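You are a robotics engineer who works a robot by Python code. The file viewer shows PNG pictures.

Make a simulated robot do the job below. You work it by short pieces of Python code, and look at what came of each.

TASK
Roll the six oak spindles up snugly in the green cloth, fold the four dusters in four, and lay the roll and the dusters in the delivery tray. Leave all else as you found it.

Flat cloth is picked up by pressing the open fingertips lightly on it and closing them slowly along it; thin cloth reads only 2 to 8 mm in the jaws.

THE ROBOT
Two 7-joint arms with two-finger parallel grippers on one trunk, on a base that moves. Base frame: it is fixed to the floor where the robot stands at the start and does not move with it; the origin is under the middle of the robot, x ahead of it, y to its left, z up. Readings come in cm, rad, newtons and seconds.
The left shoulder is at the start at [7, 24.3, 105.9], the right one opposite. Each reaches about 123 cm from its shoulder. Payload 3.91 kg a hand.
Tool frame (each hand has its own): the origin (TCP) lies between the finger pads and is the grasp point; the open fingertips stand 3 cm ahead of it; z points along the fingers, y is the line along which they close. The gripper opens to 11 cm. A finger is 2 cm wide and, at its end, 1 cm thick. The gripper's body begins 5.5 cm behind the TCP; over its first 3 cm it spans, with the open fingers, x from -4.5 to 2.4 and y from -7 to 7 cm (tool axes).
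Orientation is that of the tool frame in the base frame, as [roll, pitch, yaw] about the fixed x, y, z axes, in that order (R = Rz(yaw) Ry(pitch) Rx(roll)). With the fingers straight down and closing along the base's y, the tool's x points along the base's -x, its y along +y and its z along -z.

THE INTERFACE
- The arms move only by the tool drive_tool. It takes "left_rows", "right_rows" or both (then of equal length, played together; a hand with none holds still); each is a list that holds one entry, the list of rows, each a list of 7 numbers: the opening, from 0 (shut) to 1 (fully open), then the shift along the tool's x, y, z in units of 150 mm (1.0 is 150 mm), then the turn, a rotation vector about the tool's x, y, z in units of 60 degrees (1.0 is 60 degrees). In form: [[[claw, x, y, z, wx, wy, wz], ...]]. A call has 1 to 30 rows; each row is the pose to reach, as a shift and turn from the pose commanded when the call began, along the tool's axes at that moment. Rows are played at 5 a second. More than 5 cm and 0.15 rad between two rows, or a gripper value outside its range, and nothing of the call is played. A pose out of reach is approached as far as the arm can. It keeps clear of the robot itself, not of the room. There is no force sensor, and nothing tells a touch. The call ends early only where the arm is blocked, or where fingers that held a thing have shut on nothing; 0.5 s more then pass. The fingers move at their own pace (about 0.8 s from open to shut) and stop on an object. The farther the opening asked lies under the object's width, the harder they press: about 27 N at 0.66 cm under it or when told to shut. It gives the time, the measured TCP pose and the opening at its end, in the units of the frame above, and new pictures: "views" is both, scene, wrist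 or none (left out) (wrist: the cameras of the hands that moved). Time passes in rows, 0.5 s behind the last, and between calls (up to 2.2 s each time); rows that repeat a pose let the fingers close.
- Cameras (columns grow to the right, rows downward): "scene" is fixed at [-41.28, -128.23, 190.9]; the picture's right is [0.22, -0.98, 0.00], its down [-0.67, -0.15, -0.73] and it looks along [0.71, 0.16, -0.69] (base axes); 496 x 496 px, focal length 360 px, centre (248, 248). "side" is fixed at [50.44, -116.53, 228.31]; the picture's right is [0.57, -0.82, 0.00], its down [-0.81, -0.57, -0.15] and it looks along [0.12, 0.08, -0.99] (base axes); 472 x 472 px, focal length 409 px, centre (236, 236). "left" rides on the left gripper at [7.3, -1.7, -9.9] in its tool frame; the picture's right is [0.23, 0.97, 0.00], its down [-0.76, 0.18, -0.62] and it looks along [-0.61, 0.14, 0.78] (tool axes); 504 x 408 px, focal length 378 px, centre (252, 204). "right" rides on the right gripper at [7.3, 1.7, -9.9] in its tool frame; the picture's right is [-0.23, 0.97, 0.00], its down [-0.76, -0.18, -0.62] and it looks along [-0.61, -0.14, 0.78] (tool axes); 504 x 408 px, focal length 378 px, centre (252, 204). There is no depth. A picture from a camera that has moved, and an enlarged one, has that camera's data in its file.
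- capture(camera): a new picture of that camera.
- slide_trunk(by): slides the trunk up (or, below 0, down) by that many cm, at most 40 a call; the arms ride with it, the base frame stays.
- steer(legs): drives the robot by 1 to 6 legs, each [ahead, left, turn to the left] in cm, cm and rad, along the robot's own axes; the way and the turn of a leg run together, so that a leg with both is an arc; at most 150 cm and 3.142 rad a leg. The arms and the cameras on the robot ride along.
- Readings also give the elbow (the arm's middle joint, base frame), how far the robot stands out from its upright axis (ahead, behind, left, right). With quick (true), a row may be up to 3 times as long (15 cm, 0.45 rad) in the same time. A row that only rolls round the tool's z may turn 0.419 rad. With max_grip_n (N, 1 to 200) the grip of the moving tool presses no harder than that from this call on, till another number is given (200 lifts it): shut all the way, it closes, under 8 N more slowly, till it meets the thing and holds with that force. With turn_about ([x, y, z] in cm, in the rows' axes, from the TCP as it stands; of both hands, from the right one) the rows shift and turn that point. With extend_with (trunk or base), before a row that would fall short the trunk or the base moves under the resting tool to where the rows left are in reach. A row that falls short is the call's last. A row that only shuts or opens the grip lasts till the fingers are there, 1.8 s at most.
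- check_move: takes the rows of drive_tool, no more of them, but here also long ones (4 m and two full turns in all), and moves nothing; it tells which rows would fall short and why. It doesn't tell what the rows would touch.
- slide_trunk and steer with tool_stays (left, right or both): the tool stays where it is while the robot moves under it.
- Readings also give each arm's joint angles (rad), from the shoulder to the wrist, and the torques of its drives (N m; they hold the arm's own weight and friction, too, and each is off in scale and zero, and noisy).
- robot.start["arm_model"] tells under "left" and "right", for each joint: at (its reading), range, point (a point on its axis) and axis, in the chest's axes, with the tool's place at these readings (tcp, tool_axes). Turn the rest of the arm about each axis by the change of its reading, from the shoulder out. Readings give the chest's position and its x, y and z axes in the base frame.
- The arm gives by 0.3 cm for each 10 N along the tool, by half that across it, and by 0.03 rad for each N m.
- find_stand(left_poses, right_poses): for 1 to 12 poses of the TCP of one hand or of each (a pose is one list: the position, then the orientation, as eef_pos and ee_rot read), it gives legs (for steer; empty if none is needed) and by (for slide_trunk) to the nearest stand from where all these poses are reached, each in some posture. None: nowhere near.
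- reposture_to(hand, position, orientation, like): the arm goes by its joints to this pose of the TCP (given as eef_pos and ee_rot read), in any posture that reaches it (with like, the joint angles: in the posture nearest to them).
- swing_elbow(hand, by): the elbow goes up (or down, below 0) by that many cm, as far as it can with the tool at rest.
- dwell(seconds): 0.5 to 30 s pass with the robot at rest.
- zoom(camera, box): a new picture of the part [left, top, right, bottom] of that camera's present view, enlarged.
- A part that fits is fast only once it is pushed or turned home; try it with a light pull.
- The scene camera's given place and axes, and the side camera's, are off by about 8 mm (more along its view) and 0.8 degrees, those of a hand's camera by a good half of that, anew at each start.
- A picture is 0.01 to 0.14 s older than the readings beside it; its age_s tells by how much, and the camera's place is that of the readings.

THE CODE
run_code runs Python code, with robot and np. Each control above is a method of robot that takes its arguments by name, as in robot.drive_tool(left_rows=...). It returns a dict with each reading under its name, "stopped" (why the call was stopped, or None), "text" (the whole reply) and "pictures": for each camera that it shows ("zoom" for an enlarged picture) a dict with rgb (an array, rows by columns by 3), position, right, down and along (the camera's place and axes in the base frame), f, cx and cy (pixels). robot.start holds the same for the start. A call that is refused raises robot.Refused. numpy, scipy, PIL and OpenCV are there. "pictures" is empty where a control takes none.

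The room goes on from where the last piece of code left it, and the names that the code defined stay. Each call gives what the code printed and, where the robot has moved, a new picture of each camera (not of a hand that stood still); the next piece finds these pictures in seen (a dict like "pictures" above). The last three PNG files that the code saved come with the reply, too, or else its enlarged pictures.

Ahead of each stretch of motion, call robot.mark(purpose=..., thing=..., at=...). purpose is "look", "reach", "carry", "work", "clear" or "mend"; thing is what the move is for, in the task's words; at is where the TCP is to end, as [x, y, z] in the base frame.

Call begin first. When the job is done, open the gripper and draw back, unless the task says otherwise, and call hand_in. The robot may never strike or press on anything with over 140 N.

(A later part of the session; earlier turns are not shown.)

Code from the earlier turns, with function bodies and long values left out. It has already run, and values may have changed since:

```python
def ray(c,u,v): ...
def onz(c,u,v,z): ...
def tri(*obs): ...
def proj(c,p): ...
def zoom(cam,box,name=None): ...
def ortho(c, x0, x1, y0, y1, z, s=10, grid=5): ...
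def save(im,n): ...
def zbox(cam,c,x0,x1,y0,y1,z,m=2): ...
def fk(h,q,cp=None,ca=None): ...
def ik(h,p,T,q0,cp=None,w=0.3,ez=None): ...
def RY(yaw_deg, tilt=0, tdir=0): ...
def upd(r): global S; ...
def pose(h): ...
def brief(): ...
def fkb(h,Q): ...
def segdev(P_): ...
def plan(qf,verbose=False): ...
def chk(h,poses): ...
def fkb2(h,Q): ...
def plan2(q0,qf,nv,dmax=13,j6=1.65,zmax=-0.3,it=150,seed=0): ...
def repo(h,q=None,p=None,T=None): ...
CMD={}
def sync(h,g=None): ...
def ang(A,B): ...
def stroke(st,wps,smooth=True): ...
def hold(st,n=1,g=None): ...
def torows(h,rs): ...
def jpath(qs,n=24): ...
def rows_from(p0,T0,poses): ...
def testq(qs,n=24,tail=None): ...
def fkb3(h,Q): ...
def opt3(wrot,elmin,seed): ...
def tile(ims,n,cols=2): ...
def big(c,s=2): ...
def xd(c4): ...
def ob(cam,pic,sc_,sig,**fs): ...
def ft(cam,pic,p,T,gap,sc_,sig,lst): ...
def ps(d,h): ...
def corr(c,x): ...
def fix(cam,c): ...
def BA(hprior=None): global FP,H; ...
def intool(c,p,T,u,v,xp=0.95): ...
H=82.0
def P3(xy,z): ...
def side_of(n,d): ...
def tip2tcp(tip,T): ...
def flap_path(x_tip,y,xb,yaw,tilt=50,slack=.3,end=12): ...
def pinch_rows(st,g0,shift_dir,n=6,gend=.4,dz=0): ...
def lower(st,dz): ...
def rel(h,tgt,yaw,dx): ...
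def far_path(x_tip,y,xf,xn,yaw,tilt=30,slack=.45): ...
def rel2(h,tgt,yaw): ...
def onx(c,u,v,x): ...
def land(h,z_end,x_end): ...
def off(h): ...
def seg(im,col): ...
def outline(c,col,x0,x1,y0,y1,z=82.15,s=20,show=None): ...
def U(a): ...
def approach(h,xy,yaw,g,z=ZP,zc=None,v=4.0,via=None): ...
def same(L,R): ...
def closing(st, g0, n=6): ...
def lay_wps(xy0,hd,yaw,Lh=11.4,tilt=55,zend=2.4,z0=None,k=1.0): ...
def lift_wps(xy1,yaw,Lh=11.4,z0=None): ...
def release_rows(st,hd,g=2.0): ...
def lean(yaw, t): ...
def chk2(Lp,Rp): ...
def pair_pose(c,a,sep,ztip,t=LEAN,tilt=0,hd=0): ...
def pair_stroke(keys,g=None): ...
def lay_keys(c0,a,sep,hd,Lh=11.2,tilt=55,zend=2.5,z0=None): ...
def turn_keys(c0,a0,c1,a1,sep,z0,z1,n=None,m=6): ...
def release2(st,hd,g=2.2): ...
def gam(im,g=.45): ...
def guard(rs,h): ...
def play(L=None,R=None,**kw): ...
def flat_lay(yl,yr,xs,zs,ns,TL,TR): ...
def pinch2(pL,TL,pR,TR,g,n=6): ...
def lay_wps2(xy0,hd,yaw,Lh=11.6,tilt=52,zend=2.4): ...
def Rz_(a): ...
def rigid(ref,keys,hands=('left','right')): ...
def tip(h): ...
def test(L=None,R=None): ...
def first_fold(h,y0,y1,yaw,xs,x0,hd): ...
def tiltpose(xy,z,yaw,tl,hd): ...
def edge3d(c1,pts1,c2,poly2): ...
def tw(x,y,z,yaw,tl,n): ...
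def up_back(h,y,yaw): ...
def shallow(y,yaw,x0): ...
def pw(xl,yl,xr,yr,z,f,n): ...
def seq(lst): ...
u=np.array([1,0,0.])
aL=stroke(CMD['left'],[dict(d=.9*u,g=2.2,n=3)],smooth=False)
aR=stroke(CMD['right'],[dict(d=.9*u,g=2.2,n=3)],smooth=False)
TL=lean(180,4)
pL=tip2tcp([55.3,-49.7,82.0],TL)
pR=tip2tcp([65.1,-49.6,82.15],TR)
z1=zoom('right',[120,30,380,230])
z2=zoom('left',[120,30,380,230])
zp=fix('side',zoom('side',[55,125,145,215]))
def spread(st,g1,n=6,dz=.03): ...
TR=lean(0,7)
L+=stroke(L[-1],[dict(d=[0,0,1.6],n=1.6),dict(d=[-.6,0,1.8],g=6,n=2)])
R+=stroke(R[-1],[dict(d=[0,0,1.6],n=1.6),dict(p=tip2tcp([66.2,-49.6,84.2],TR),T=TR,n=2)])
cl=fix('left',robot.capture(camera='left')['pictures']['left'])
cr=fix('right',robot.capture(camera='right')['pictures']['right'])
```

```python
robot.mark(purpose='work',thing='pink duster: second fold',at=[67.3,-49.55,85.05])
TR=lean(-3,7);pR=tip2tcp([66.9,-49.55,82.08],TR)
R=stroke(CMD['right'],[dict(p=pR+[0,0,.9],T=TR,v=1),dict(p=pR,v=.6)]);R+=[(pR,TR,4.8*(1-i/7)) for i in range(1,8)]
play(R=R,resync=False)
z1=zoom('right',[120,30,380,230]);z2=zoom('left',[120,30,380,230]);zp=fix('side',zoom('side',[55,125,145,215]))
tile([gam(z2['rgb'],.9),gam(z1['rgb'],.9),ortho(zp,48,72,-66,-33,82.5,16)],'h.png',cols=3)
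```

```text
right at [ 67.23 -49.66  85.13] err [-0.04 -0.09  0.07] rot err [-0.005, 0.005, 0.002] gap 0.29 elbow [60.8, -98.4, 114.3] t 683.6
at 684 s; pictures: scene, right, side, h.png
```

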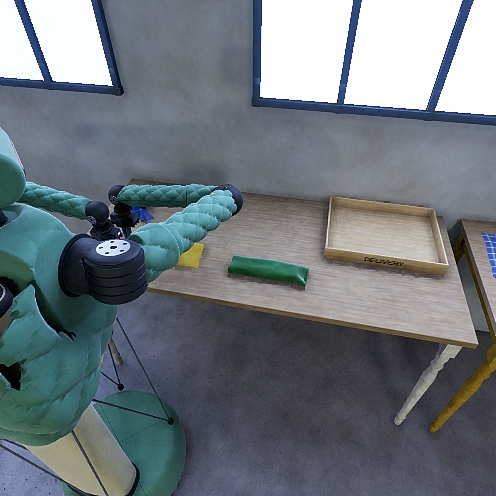

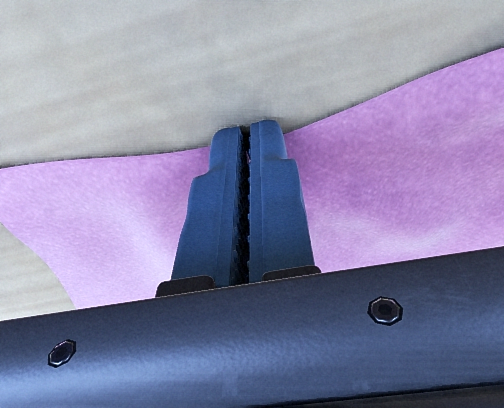

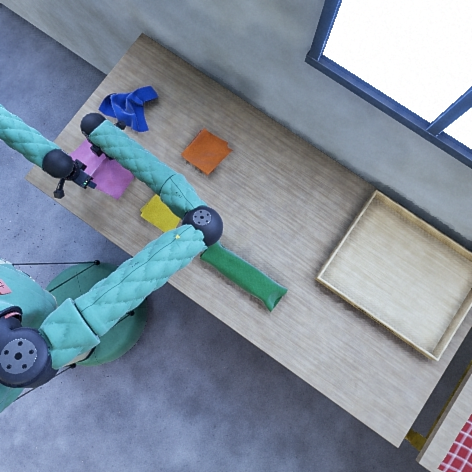

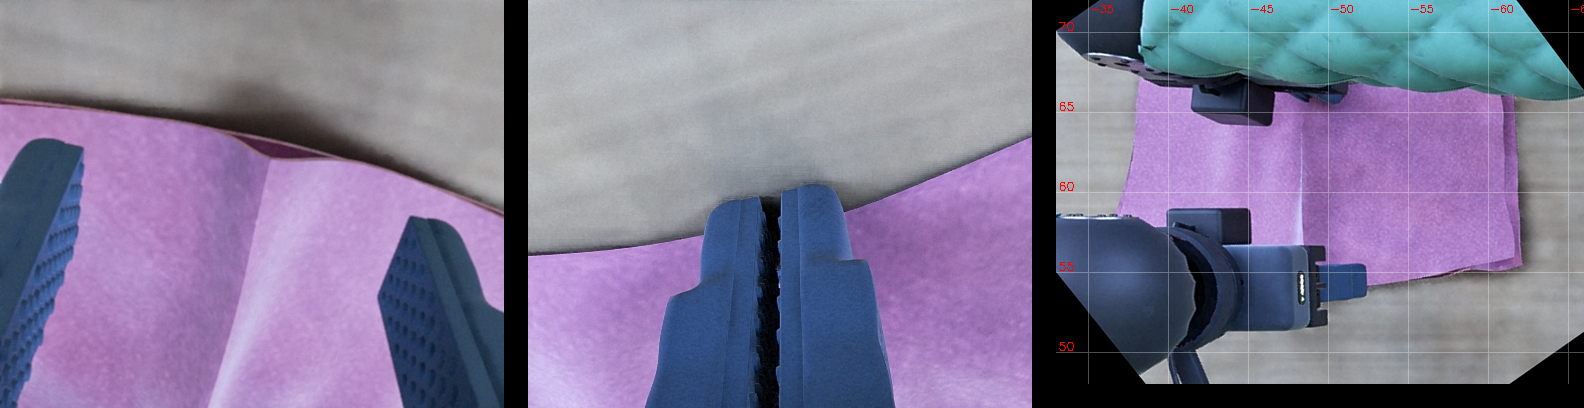

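```python
R=stroke(CMD['right'],[dict(d=[0,0,3.2],v=1.0)]);L=stroke(CMD['left'],[dict(d=[0,0,1.5],n=3)])
play(L=L,R=R,resync=False)
z1=zoom('right',[120,30,380,230]);z2=zoom('left',[100,10,400,230]);zp=fix('side',zoom('side',[55,125,145,215]))
tile([gam(z2['rgb'],.7),gam(z1['rgb'],.9),ortho(zp,48,72,-66,-33,82.5,16)],'h.png',cols=3)
```

```text
left at [ 54.5  -49.68  89.87] err [ 0.01  0.02 -0.05] rot err [-0.004, 0.005, 0.003] gap 6.0 elbow [49.3, -0.7, 118.6] t 685.2
right at [ 67.23 -49.65  88.19] err [-0.04 -0.08 -0.07] rot err [-0.006, 0.005, 0.002] gap 0.29 elbow [61.2, -98.6, 116.2] t 685.2
at 685 s; pictures: scene, right, left, side, h.png
```

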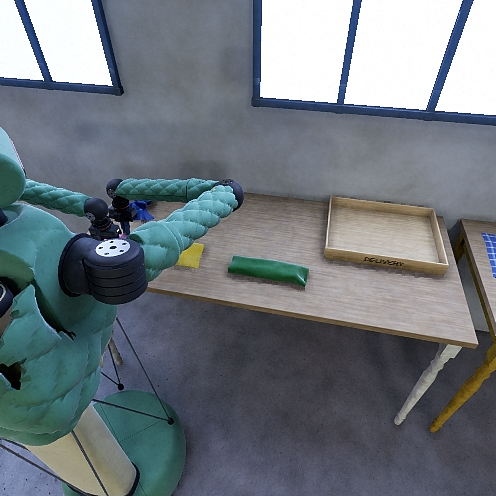

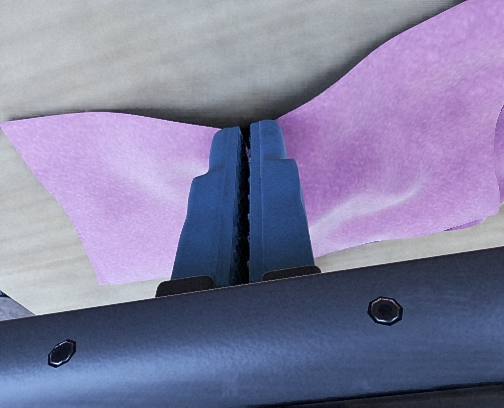

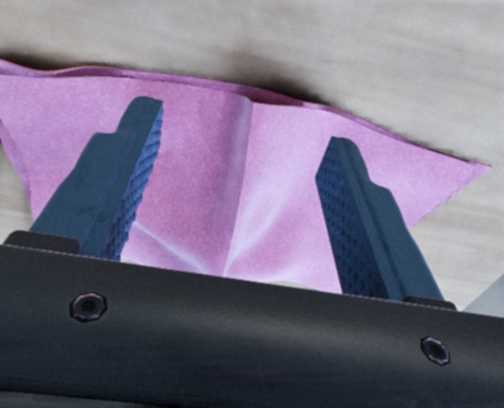

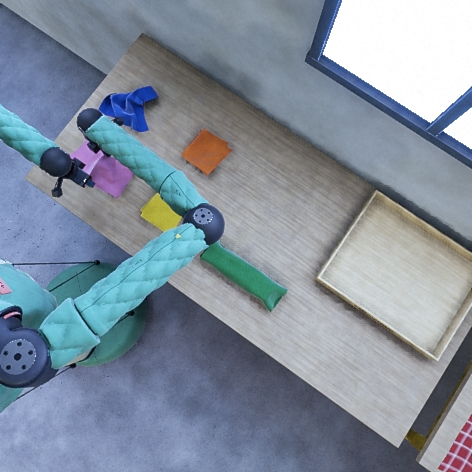

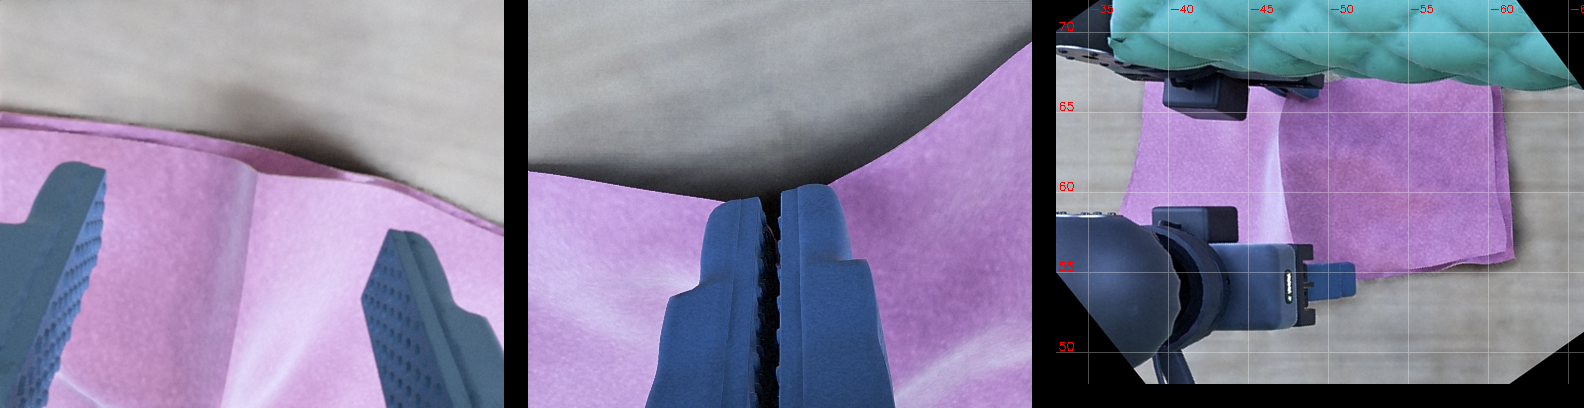

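```python
R=stroke(CMD['right'],[dict(d=[4.2,0,-1.2],n=5)]);L=stroke(CMD['left'],[dict(d=[3.8,0,-1.3],n=5)])
play(L=L,R=R,resync=False)
z1=zoom('right',[120,30,380,230]);z2=zoom('left',[100,10,400,230]);zp=fix('side',zoom('side',[60,120,150,210]))
tile([gam(z2['rgb'],.7),gam(z1['rgb'],.9),ortho(zp,52,76,-66,-33,82.5,16)],'h.png',cols=3)
```

```text
left at [ 58.28 -49.68  88.55] err [-0.01  0.02 -0.07] rot err [-0.004, 0.005, 0.003] gap 6.0 elbow [49.8, -1.3, 118.6] t 686.9
right at [ 71.4  -49.67  86.96] err [-0.07 -0.1  -0.1 ] rot err [-0.006, 0.005, 0.002] gap 0.29 elbow [61.3, -97.8, 115.6] t 686.9
at 687 s; pictures: scene, right, left, side, h.png
```

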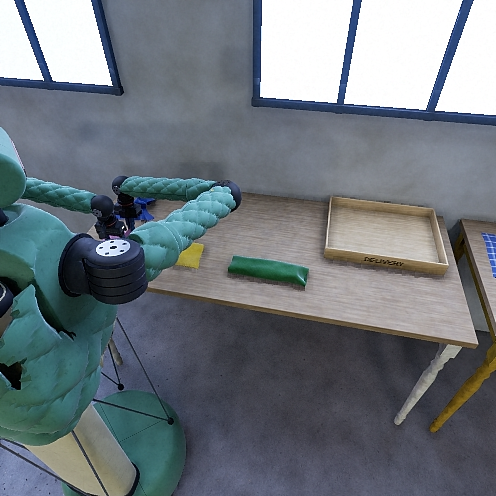

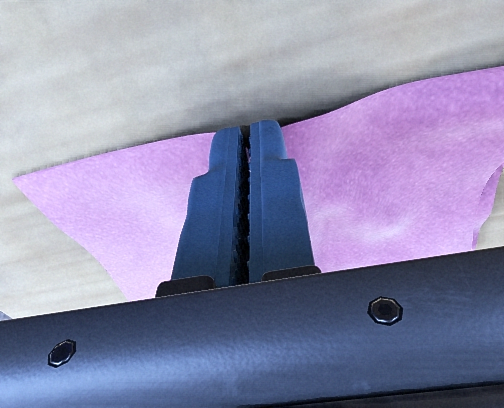

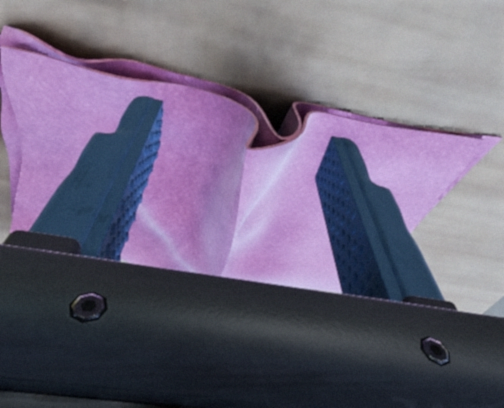

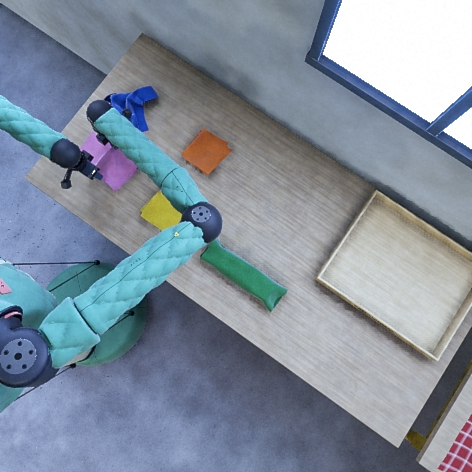

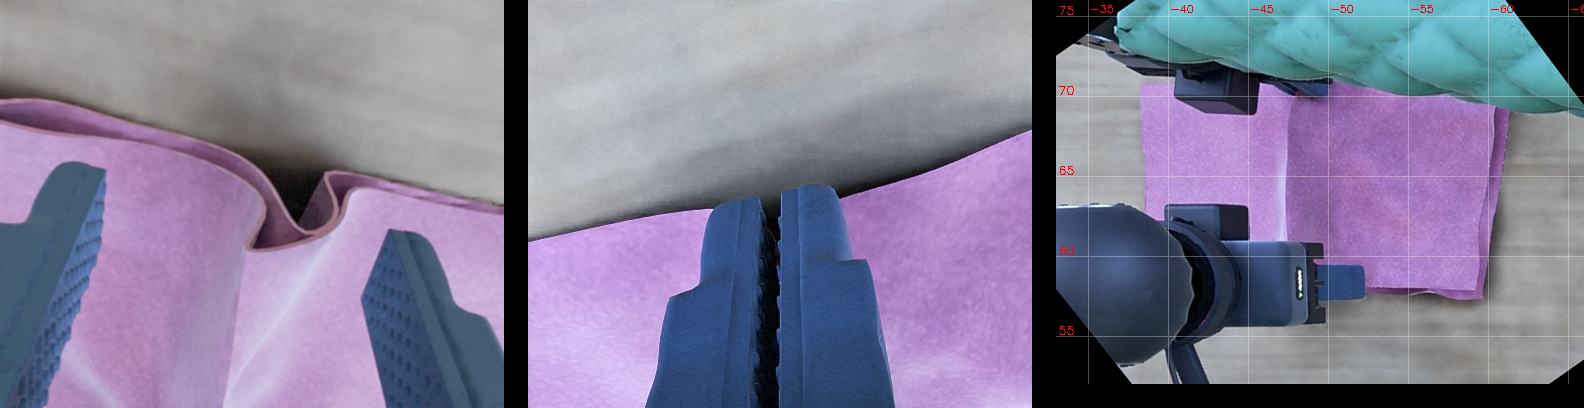

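```python
cl=fix('left',seen['left'])
for uv in((215,85),(245,96),(297,102),(330,110)): print(uv,onz(cl,*uv,82.3))
for uv in((283,137),(252,147),(270,147),(303,130)):
    for z in(83.8,84.4,85): print(uv,z,onz(cl,*uv,z))
print(tip('right'))
```

```text
(215, 85) [ 58.05 -51.21  82.3 ]
(245, 96) [ 58.23 -49.86  82.3 ]
(297, 102) [ 57.97 -47.6   82.3 ]
(330, 110) [ 57.99 -46.06  82.3 ]
(283, 137) 83.8 [ 58.93 -48.02  83.8 ]
(283, 137) 84.4 [ 58.58 -48.16  84.4 ]
(283, 137) 85 [ 58.23 -48.29  85.  ]
(252, 147) 83.8 [ 59.73 -49.18  83.8 ]
(252, 147) 84.4 [ 59.34 -49.26  84.4 ]
(252, 147) 85 [ 58.96 -49.35  85.  ]
(270, 147) 83.8 [ 59.55 -48.42  83.8 ]
(270, 147) 84.4 [ 59.17 -48.54  84.4 ]
(270, 147) 85 [ 58.79 -48.66  85.  ]
(303, 130) 83.8 [ 58.41 -47.31  83.8 ]
(303, 130) 84.4 [ 58.08 -47.48  84.4 ]
(303, 130) 85 [ 57.75 -47.64  85.  ]
[ 71.1  -49.55  84.08]
at 687 s; pictures: none, as the robot has not moved
```

```python
robot.mark(purpose='work',thing='pink duster: second fold',at=[59.5,-48.5,85.5])
TL=lean(178,4);pL=tip2tcp([59.75,-48.55,82.5],TL)
L=stroke(CMD['left'],[dict(p=pL+[0,0,2.2],T=TL,g=4.6,n=2.5),dict(p=pL,n=3)]);L+=[(pL+[0,0,.01*i],TL,4.6*(1-i/6)) for i in range(1,7)]
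R=stroke(CMD['right'],[dict(d=[-.1,0,-.7],n=4)])
play(L=L,R=R,resync=False)
W=[dict(d=[0,0,2.8],v=1.1)]
play(L=stroke(CMD['left'],W),R=stroke(CMD['right'],W),resync=False)
z1=zoom('right',[120,30,380,230]);z2=zoom('left',[120,30,380,230]);zp=fix('side',zoom('side',[60,120,150,210]))
tile([gam(z2['rgb'],.7),gam(z1['rgb'],.9),ortho(zp,52,76,-66,-33,82.5,16)],'h.png',cols=3)
```

```text
left at [ 59.52 -48.52  85.46] err [-0.02  0.02 -0.09] rot err [-0.0, 0.006, 0.001] gap 1.45 elbow [49.1, -0.8, 117.2] t 691.2
right at [ 71.34 -49.63  86.22] err [-0.03 -0.06 -0.14] rot err [-0.006, 0.005, 0.002] gap 0.29 elbow [61.2, -97.6, 115.2] t 691.2
left at [ 59.6  -48.55  88.28] err [ 0.06 -0.01 -0.07] rot err [-0.0, 0.006, 0.001] gap 1.45 elbow [49.2, -0.5, 118.9] t 692.5
right at [ 71.36 -49.65  89.05] err [-0.01 -0.08 -0.11] rot err [-0.006, 0.005, 0.002] gap 0.29 elbow [61.6, -97.9, 117.0] t 692.5
at 693 s; pictures: scene, right, left, side, h.png
```

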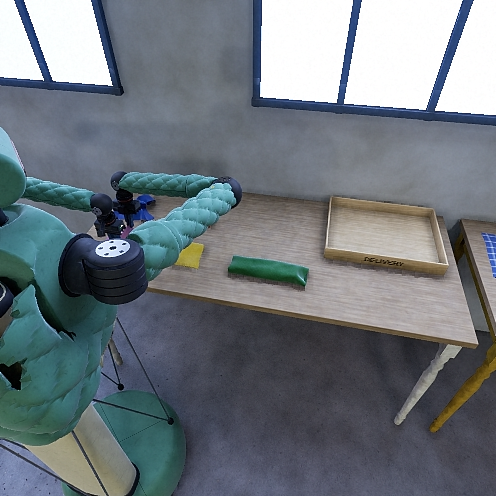

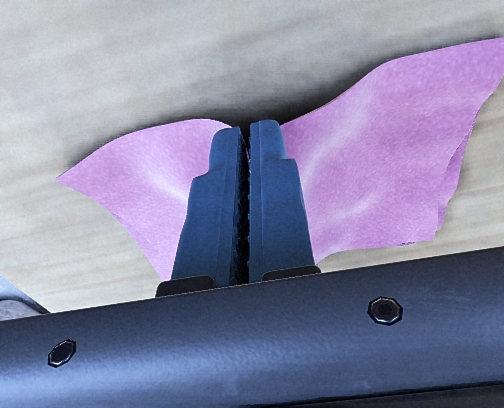

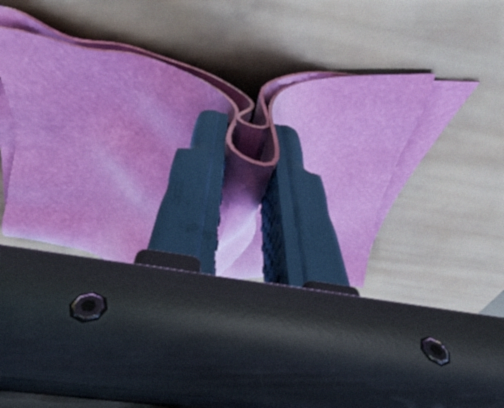

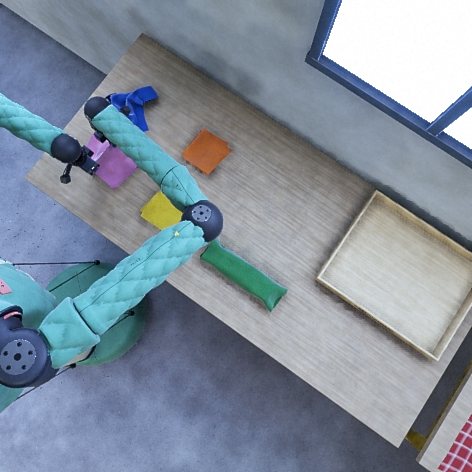

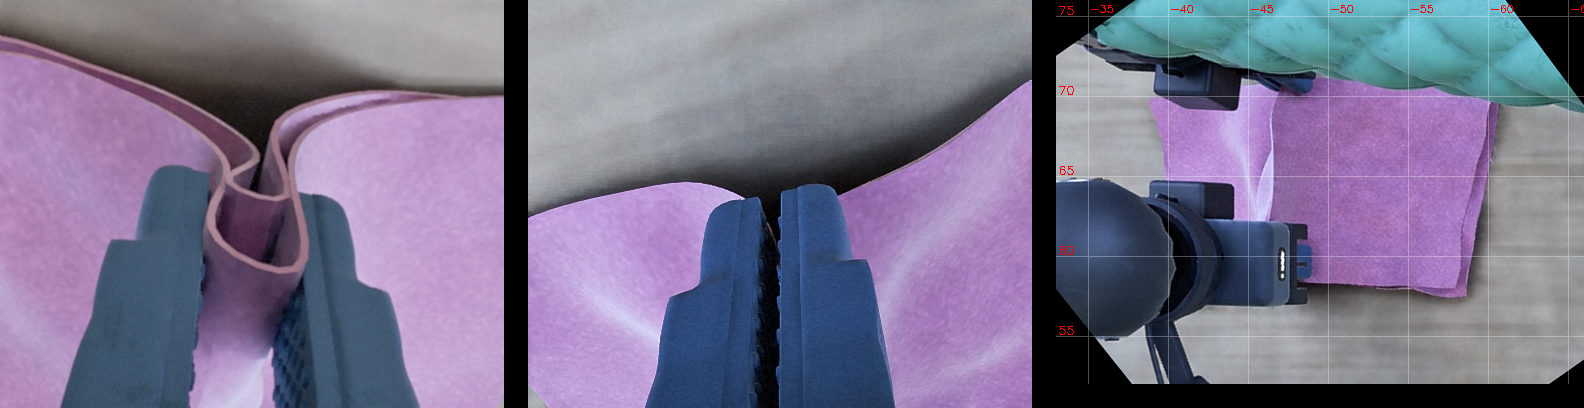

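```python
W=[dict(d=[0,0,9.0],v=2.0)]
play(L=stroke(CMD['left'],W),R=stroke(CMD['right'],W),resync=False)
ref=(tip('left')+tip('right'))/2;ref[2]=tip('right')[2];dv=tip('left')-tip('right');a0=np.degrees(np.arctan2(dv[1],dv[0]));print(ref,a0)
c1=np.array([47.8,-48.0]);keys=[]
for i in range(1,7):
    f=i/6;xy=ref[:2]+(c1-ref[:2])*f**1.4
    keys.append((P3(xy,ref[2]+.5*min(1,2*f)),(90-a0)*f,9*f**2,0,2.2))
L,R=rigid(ref,keys);test(L,R)
robot.mark(purpose='work',thing='pink duster: second fold',at=L[-1][0].round(1).tolist())
REF=(ref.copy(),dict(CMD),a0)
play(L=L,R=R,resync=False)
z1=zoom('right',[120,0,380,200]);z2=zoom('left',[120,0,380,200]);z3=zoom('side',[20,140,110,230])
tile([gam(z2['rgb'],.8),gam(z1['rgb'],.9),z3['rgb']],'h.png',cols=3)
```

```text
left at [ 59.64 -48.54  97.28] err [ 0.1   0.   -0.07] rot err [-0.0, 0.006, 0.001] gap 1.45 elbow [49.2, 0.2, 123.5] t 694.4
right at [ 71.39 -49.68  98.04] err [ 0.02 -0.11 -0.12] rot err [-0.006, 0.005, 0.002] gap 0.29 elbow [62.1, -98.7, 121.6] t 694.4
[ 65.38 -49.05  95.18] 174.92039213998547
left 16 rows; max step 1.05 0.108
right 16 rows; max step 2.24 0.108
every row is in reach
left at [ 48.14 -42.15  97.78] err [ 0.01 -0.01 -0.05] rot err [-0.001, 0.01, 0.002] gap 1.22 elbow [41.1, 7.5, 125.2] t 699.1
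right at [ 48.31 -54.06  98.6 ] err [ 0.03 -0.05 -0.02] rot err [-0.004, 0.005, 0.003] gap 0.29 elbow [59.0, -105.9, 117.9] t 699.1
at 700 s; pictures: scene, right, left, side, h.png
```

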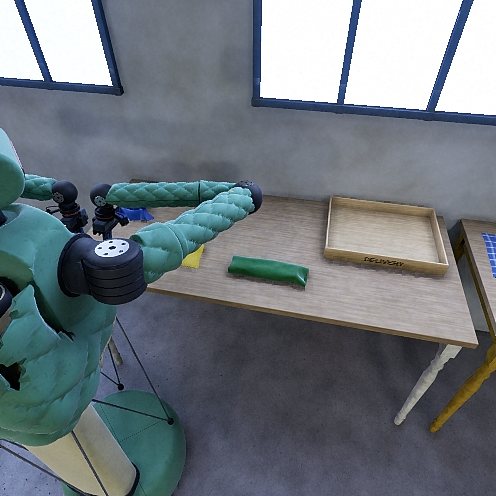

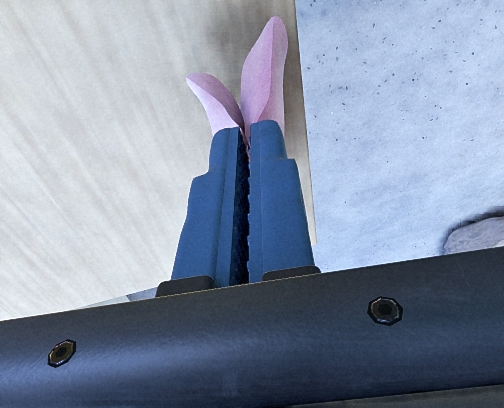

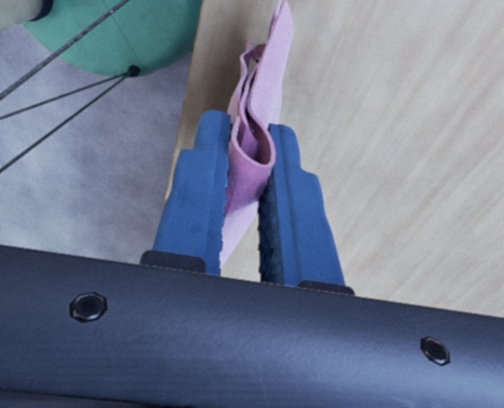

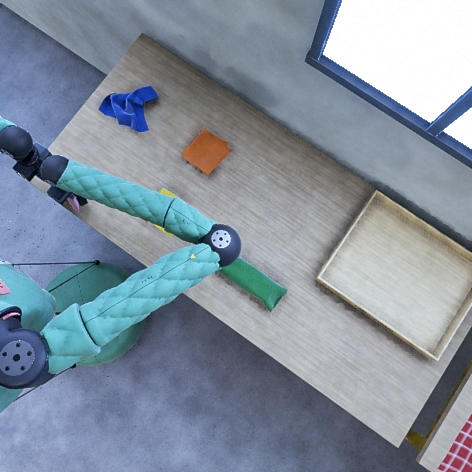

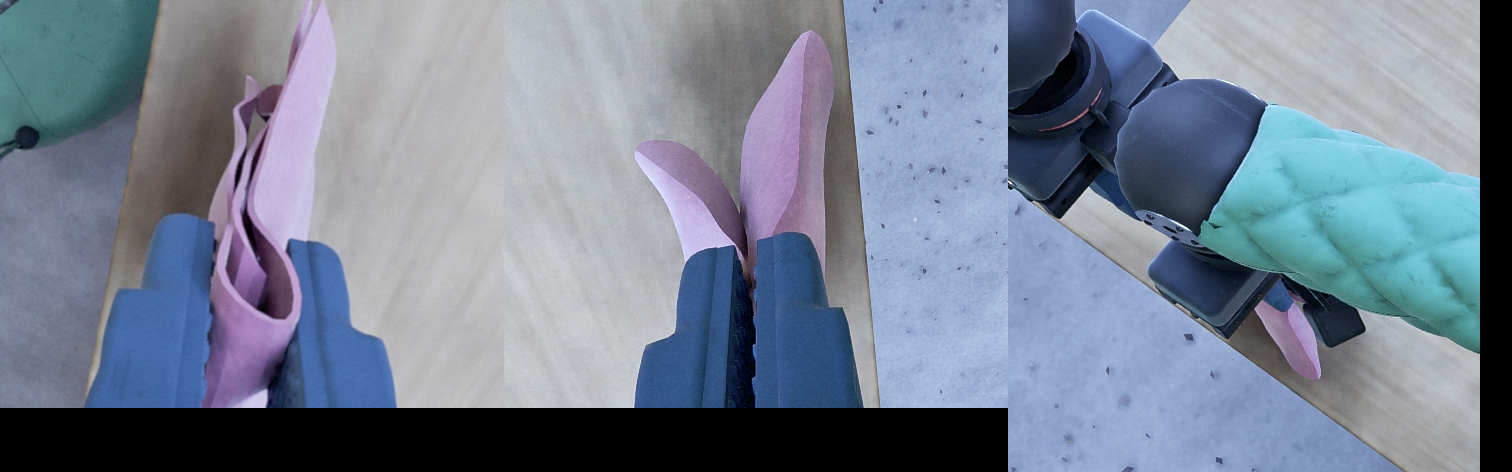

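```python
ref2=P3(c1,REF[0][2]+.5)
keys=[(P3(c1+[s,0],H+z),0,tl-9,0,n) for s,z,tl,n in((1.2,12.4,11,1.3),(4.2,11.1,15,1.8),(8.2,9.2,21,2.2),(12.2,6.4,31,2.3),(15.6,4.0,44,2.3),(17.7,3.0,52,2))]
L,R=rigid(ref2,keys);test(L,R)
robot.mark(purpose='work',thing='pink duster: second fold',at=L[-1][0].round(1).tolist())
play(L=L,R=R,resync=False)
zp=fix('side',zoom('side',[55,120,135,200]));z1=zoom('right',[160,0,400,200]);z2=zoom('left',[100,0,340,200])
tile([gam(z2['rgb'],.9),gam(z1['rgb'],.9),ortho(zp,48,74,-61,-35,82.8,19)],'h.png',cols=3)
```

```text
left 14 rows; max step 2.23 0.094
right 14 rows; max step 2.29 0.094
every row is in reach
left at [ 67.19 -42.13  86.27] err [-0.02  0.01 -0.08] rot err [0.0, 0.005, 0.004] gap 1.22 elbow [52.0, -4.5, 117.1] t 703.0
right at [ 67.79 -54.11  86.77] err [-0.06 -0.1  -0.05] rot err [-0.004, 0.003, 0.001] gap 0.29 elbow [58.4, -99.9, 108.2] t 703.0
at 703 s; pictures: scene, right, left, side, h.png
```

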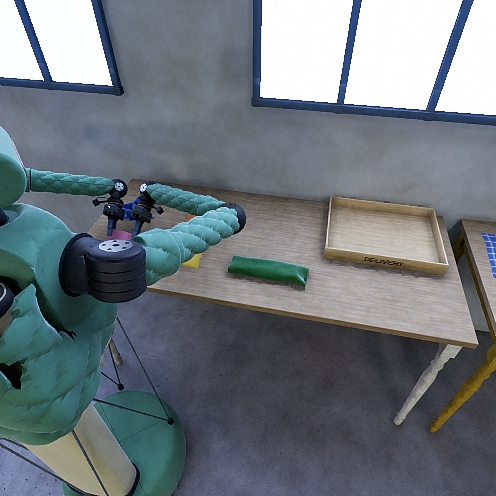

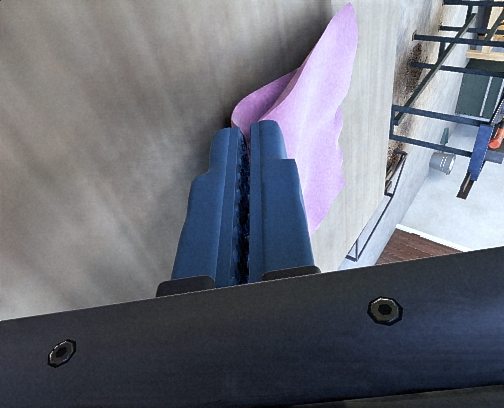

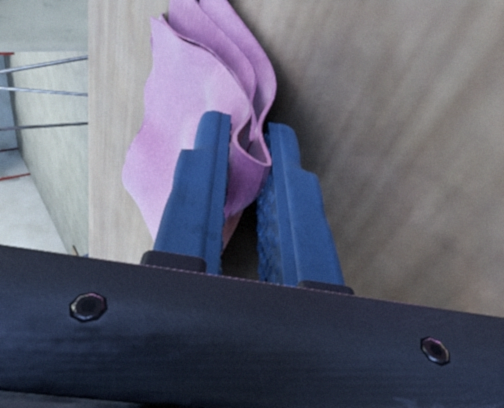

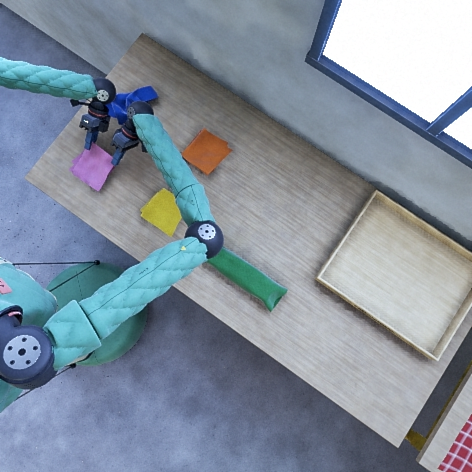

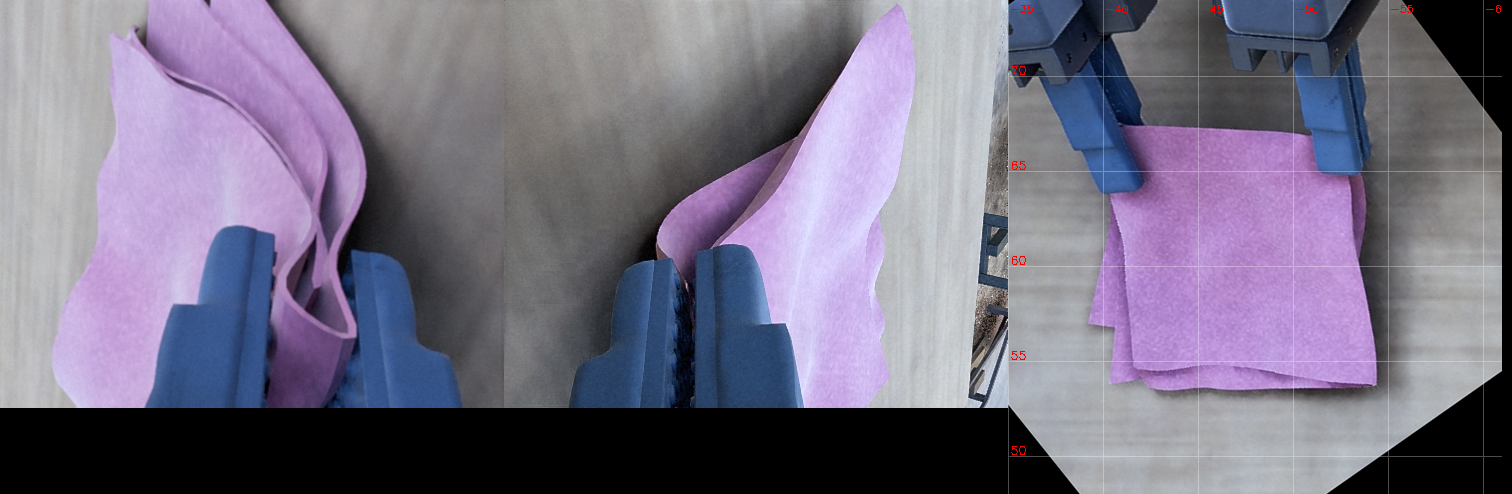

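```python
robot.mark(purpose='clear',thing='pink duster',at=[70,-36,97])
u=np.array([1,0,0.])
aL=stroke(CMD['left'],[dict(d=.8*u+[0,0,.3],g=3.0,n=3)],smooth=False);aR=stroke(CMD['right'],[dict(d=.9*u,g=2.2,n=3)],smooth=False)
L=aL+stroke(aL[-1],[dict(d=3.3*u+[0,.3,2.0],n=2.6),dict(d=[.5,0,4],n=2),dict(p=[72,-37,97.5],T=RY(100,12,90),g=3.5,n=8)])
R=aR+stroke(aR[-1],[dict(d=3.0*u+[0,-.3,1.6],n=2.6),dict(d=[.5,0,4],n=2),dict(p=[78,-63,97],T=RY(-100,14,-100),g=3.5,n=8)])
L,R=same(L,R);test(L,R)
play(L=L,R=R,resync=False)
zs=fix('side',zoom('side',[92,72,166,146]));zc=fix('scene',zoom('scene',[102,178,166,242]));zp=fix('side',zoom('side',[55,120,135,200]))
tile([ortho(zs,74,102,-59,-29,82.5,20),zc['rgb'],ortho(zp,48,74,-61,-35,82.8,19)],'h.png',cols=3)
```

```text
left 18 rows; max step 1.7 0.11
right 18 rows; max step 1.68 0.115
every row is in reach
left at [ 72.03 -36.95  97.38] err [ 0.03  0.05 -0.12] rot err [0.001, 0.009, 0.001] gap 3.33 elbow [42.1, 6.8, 125.2] t 707.2
right at [ 78.   -63.13  96.86] err [ 0.   -0.13 -0.14] rot err [-0.001, 0.004, 0.002] gap 3.48 elbow [55.4, -113.3, 119.3] t 707.2
at 707 s; pictures: scene, right, left, side, h.png
```

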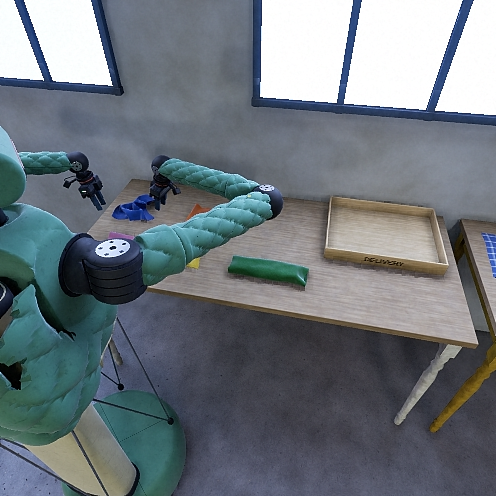

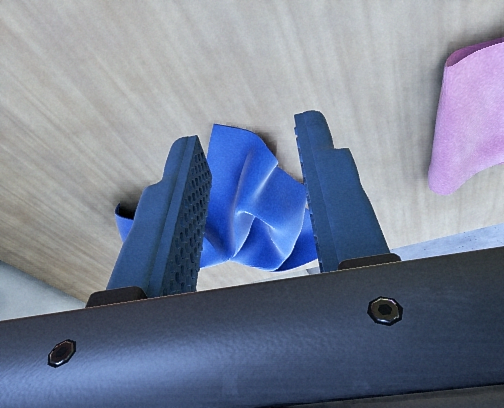

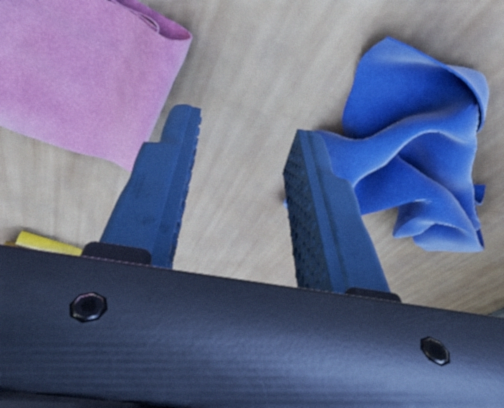

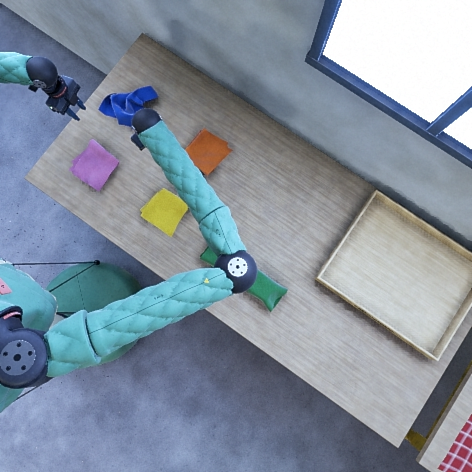

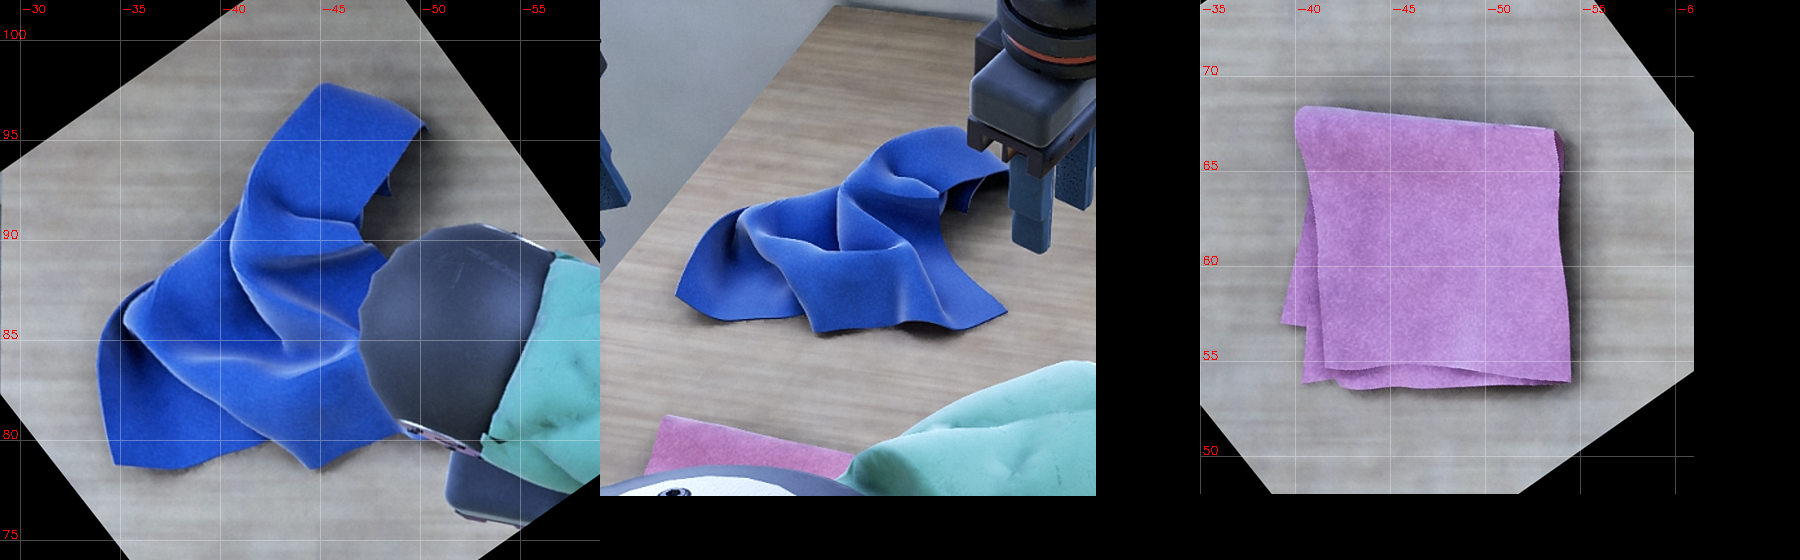

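```python
z1=fix('left',zoom('left',[300,20,504,265]));z2=fix('right',zoom('right',[170,110,340,285]));z3=fix('scene',zoom('scene',[108,192,158,228]));z4=fix('side',zoom('side',[95,82,160,138]))
tile([gam(z1['rgb'],.65),gam(z2['rgb'],.65),gam(z3['rgb'],.65),gam(z4['rgb'],.65)],'h.png',cols=2)
```

```text
at 707 s; pictures: h.png
```

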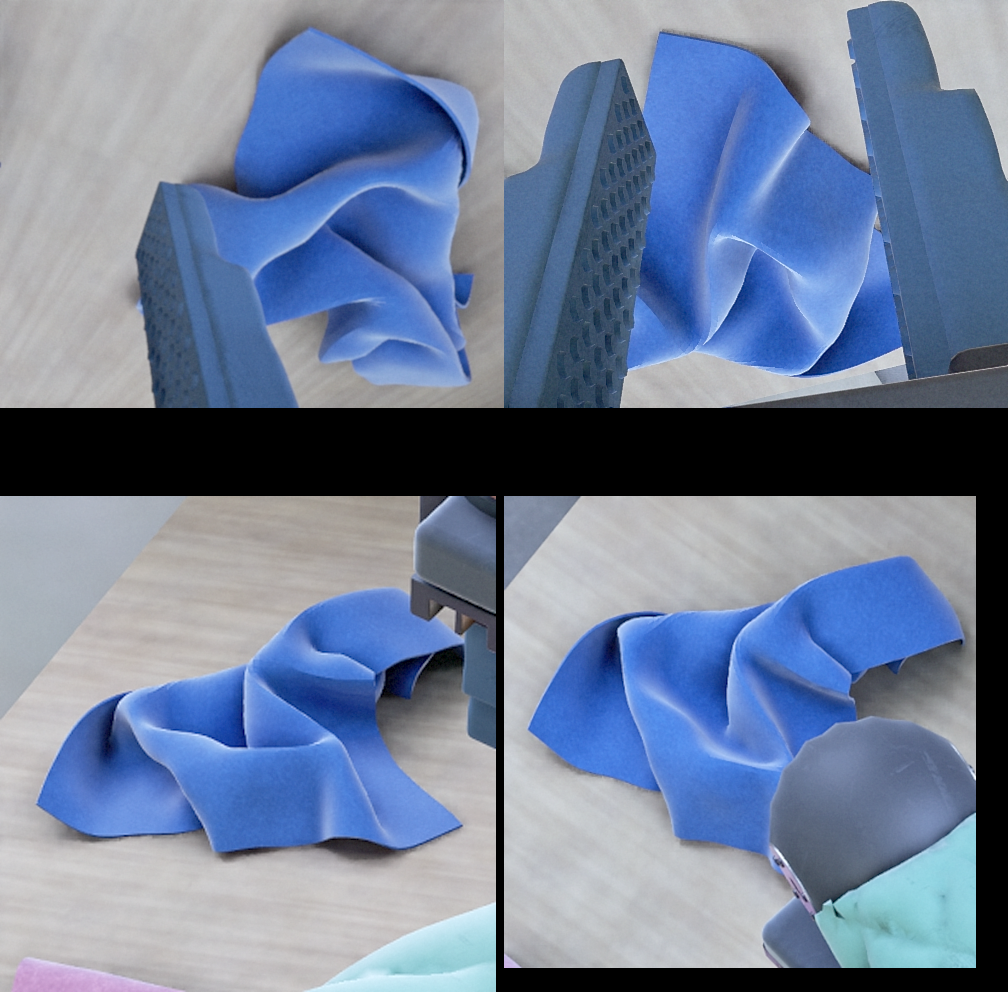

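```python
print(tri((z3,39,308),(z4,24,234),(z1,310,28)),tri((z3,461,329),(z2,156,32)))
robot.mark(purpose='reach',thing='blue duster',at=[81.3,-36.6,88.5])
L=stroke(CMD['left'],[dict(p=[80,-36.4,92],T=RY(138),g=3.5,n=6),dict(p=[81.2,-36.5,89],T=RY(142),n=2.5)])
R=stroke(CMD['right'],[dict(p=[83,-53.5,92],T=RY(-93),g=3.5,n=6),dict(p=[83.4,-52,88.5],T=RY(-92),n=2.5)])
L,R=same(L,R);test(L,R);play(L=L,R=R,resync=False)
cl=fix('left',robot.capture(camera='left')['pictures']['left']);cr=fix('right',robot.capture(camera='right')['pictures']['right'])
tile([gam(ortho(cl,75,89,-44,-30,82.3,34,grid=1),.7),gam(ortho(cr,76,90,-59,-45,82.3,34,grid=1),.7)],'h.png',cols=2)
```

```text
(array([ 78.64, -35.59,  83.97]), [0.07, 0.17, 0.22]) (array([ 83.64, -54.86,  81.73]), [0.11, 0.11])
left 11 rows; max step 1.53 0.109
right 11 rows; max step 1.86 0.043
every row is in reach
left at [ 81.16 -36.43  88.83] err [-0.04  0.07 -0.17] rot err [-0.006, 0.007, -0.001] gap 3.33 elbow [49.2, 0.2, 123.1] t 710.1
right at [ 83.35 -52.14  88.38] err [-0.05 -0.14 -0.12] rot err [0.0, 0.002, 0.002] gap 3.48 elbow [61.9, -97.2, 117.7] t 710.1
at 710 s; pictures: scene, right, left, side, h.png
```

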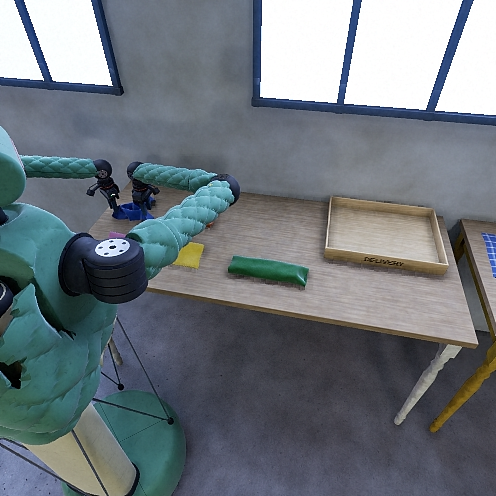

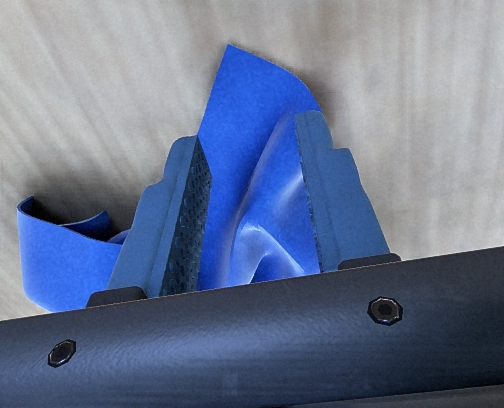

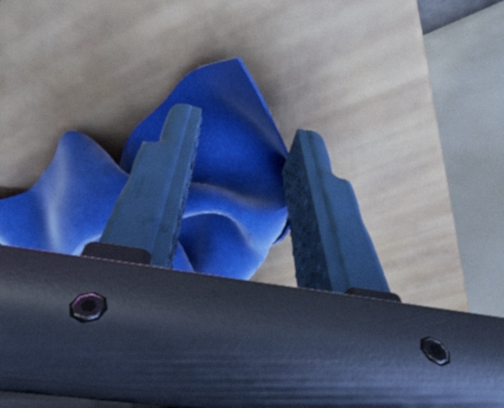

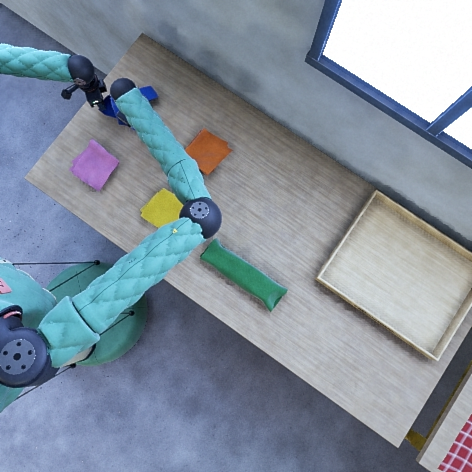

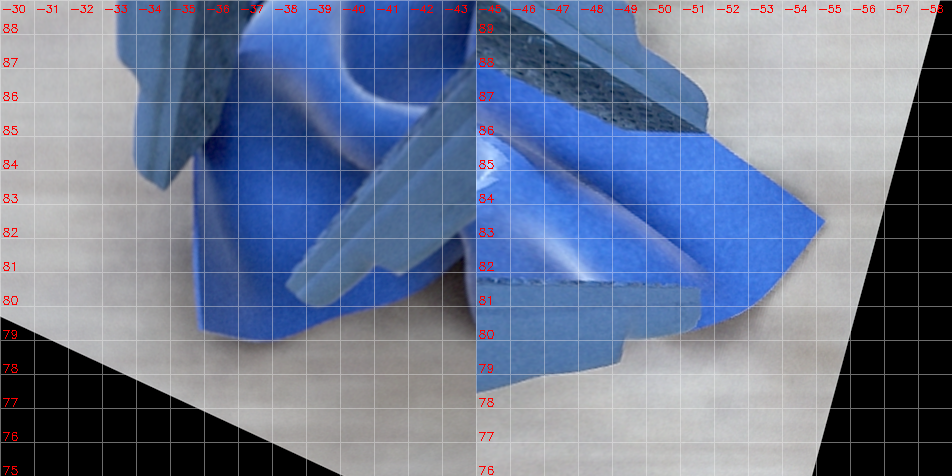

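```python
c0=fix('left',seen['left'])
print('corner',tri((z3,39,308),(z4,24,234),(z1,310,28),(c0,240,57)))
print('side edge');E=edge3d(c0,[(250,76),(262,100),(274,127),(285,152)],z3,[(39,308),(50,270),(70,232),(95,208),(130,195)])
print('held edge');E=edge3d(c0,[(222,61),(205,65),(190,74),(175,90),(150,115)],z3,[(39,308),(55,322),(75,335),(100,341),(150,339),(195,335)])
z5=zoom('left',[160,40,310,170]);save(gam(z5['rgb'],.6),'a.png')
```

```text
corner (array([ 78.71, -35.57,  83.94]), [0.09, 0.23, 0.17, 0.15])
side edge
(250, 76) [ 44. 290.] (array([ 79.56, -35.48,  84.28]), [0.01, 0.01])
(262, 100) [ 49. 273.] (array([ 80.45, -35.39,  84.64]), [0.01, 0.01])
(274, 127) [ 58. 254.] (array([ 81.55, -35.38,  84.92]), [0.0, 0.0])
(285, 152) [ 67. 237.] (array([ 82.63, -35.37,  85.16]), [0.0, 0.0])
held edge
(222, 61) [ 76. 335.] (array([ 79.23, -36.66,  81.93]), [0.0, 0.0])
(205, 65) [ 87. 338.] (array([ 79.05, -37.37,  82.02]), [0.0, 0.0])
(190, 74) [103. 341.] (array([ 79.13, -38.17,  81.91]), [0.01, 0.01])
(175, 90) [126. 340.] (array([ 79.48, -39.17,  81.86]), [0.01, 0.01])
(150, 115) [164. 338.] (array([ 80.03, -40.89,  81.84]), [0.01, 0.01])
at 710 s; pictures: a.png
```

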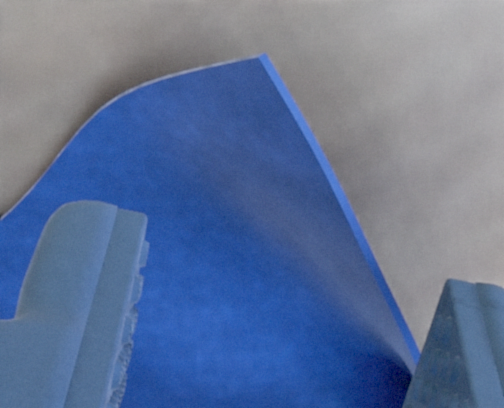

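```python
TL=RY(180,28,90);zt=TL[:,2];tpL=np.array([80.15,-36.05,83.3])
TR=RY(-91);pR=np.array([83.55,-52.1,84.9])
robot.mark(purpose='reach',thing='blue duster',at=tip2tcp(tpL,TL).round(1).tolist())
L=stroke(CMD['left'],[dict(p=tip2tcp(tpL-3.6*zt,TL),T=TL,g=1.9,n=6.5),dict(p=tip2tcp(tpL,TL),n=4)])
R=stroke(CMD['right'],[dict(p=pR+[0,0,1.5],T=TR,g=3.5,n=6.5),dict(p=pR,n=4)])
L,R=same(L,R);test(L,R);play(L=L,R=R,resync=False)
z1=zoom('right',[120,30,380,230]);z2=zoom('left',[150,50,350,210]);z3=zoom('scene',[105,195,145,230])
tile([gam(z2['rgb'],.6),gam(z1['rgb'],.7),gam(z3['rgb'],.7)],'h.png',cols=3)
```

```text
left 13 rows; max step 0.86 0.12
right 13 rows; max step 0.36 0.003
every row is in reach
left at [ 80.08 -34.6   85.72] err [-0.07  0.04 -0.23] rot err [0.0, 0.005, 0.002] gap 2.03 elbow [42.7, 5.3, 117.6] t 713.2
right at [ 83.54 -52.18  85.17] err [-0.01 -0.08  0.27] rot err [0.0, 0.006, 0.002] gap 3.48 elbow [61.61, -96.6, 115.7] t 713.2
at 713 s; pictures: scene, right, left, side, h.png
```

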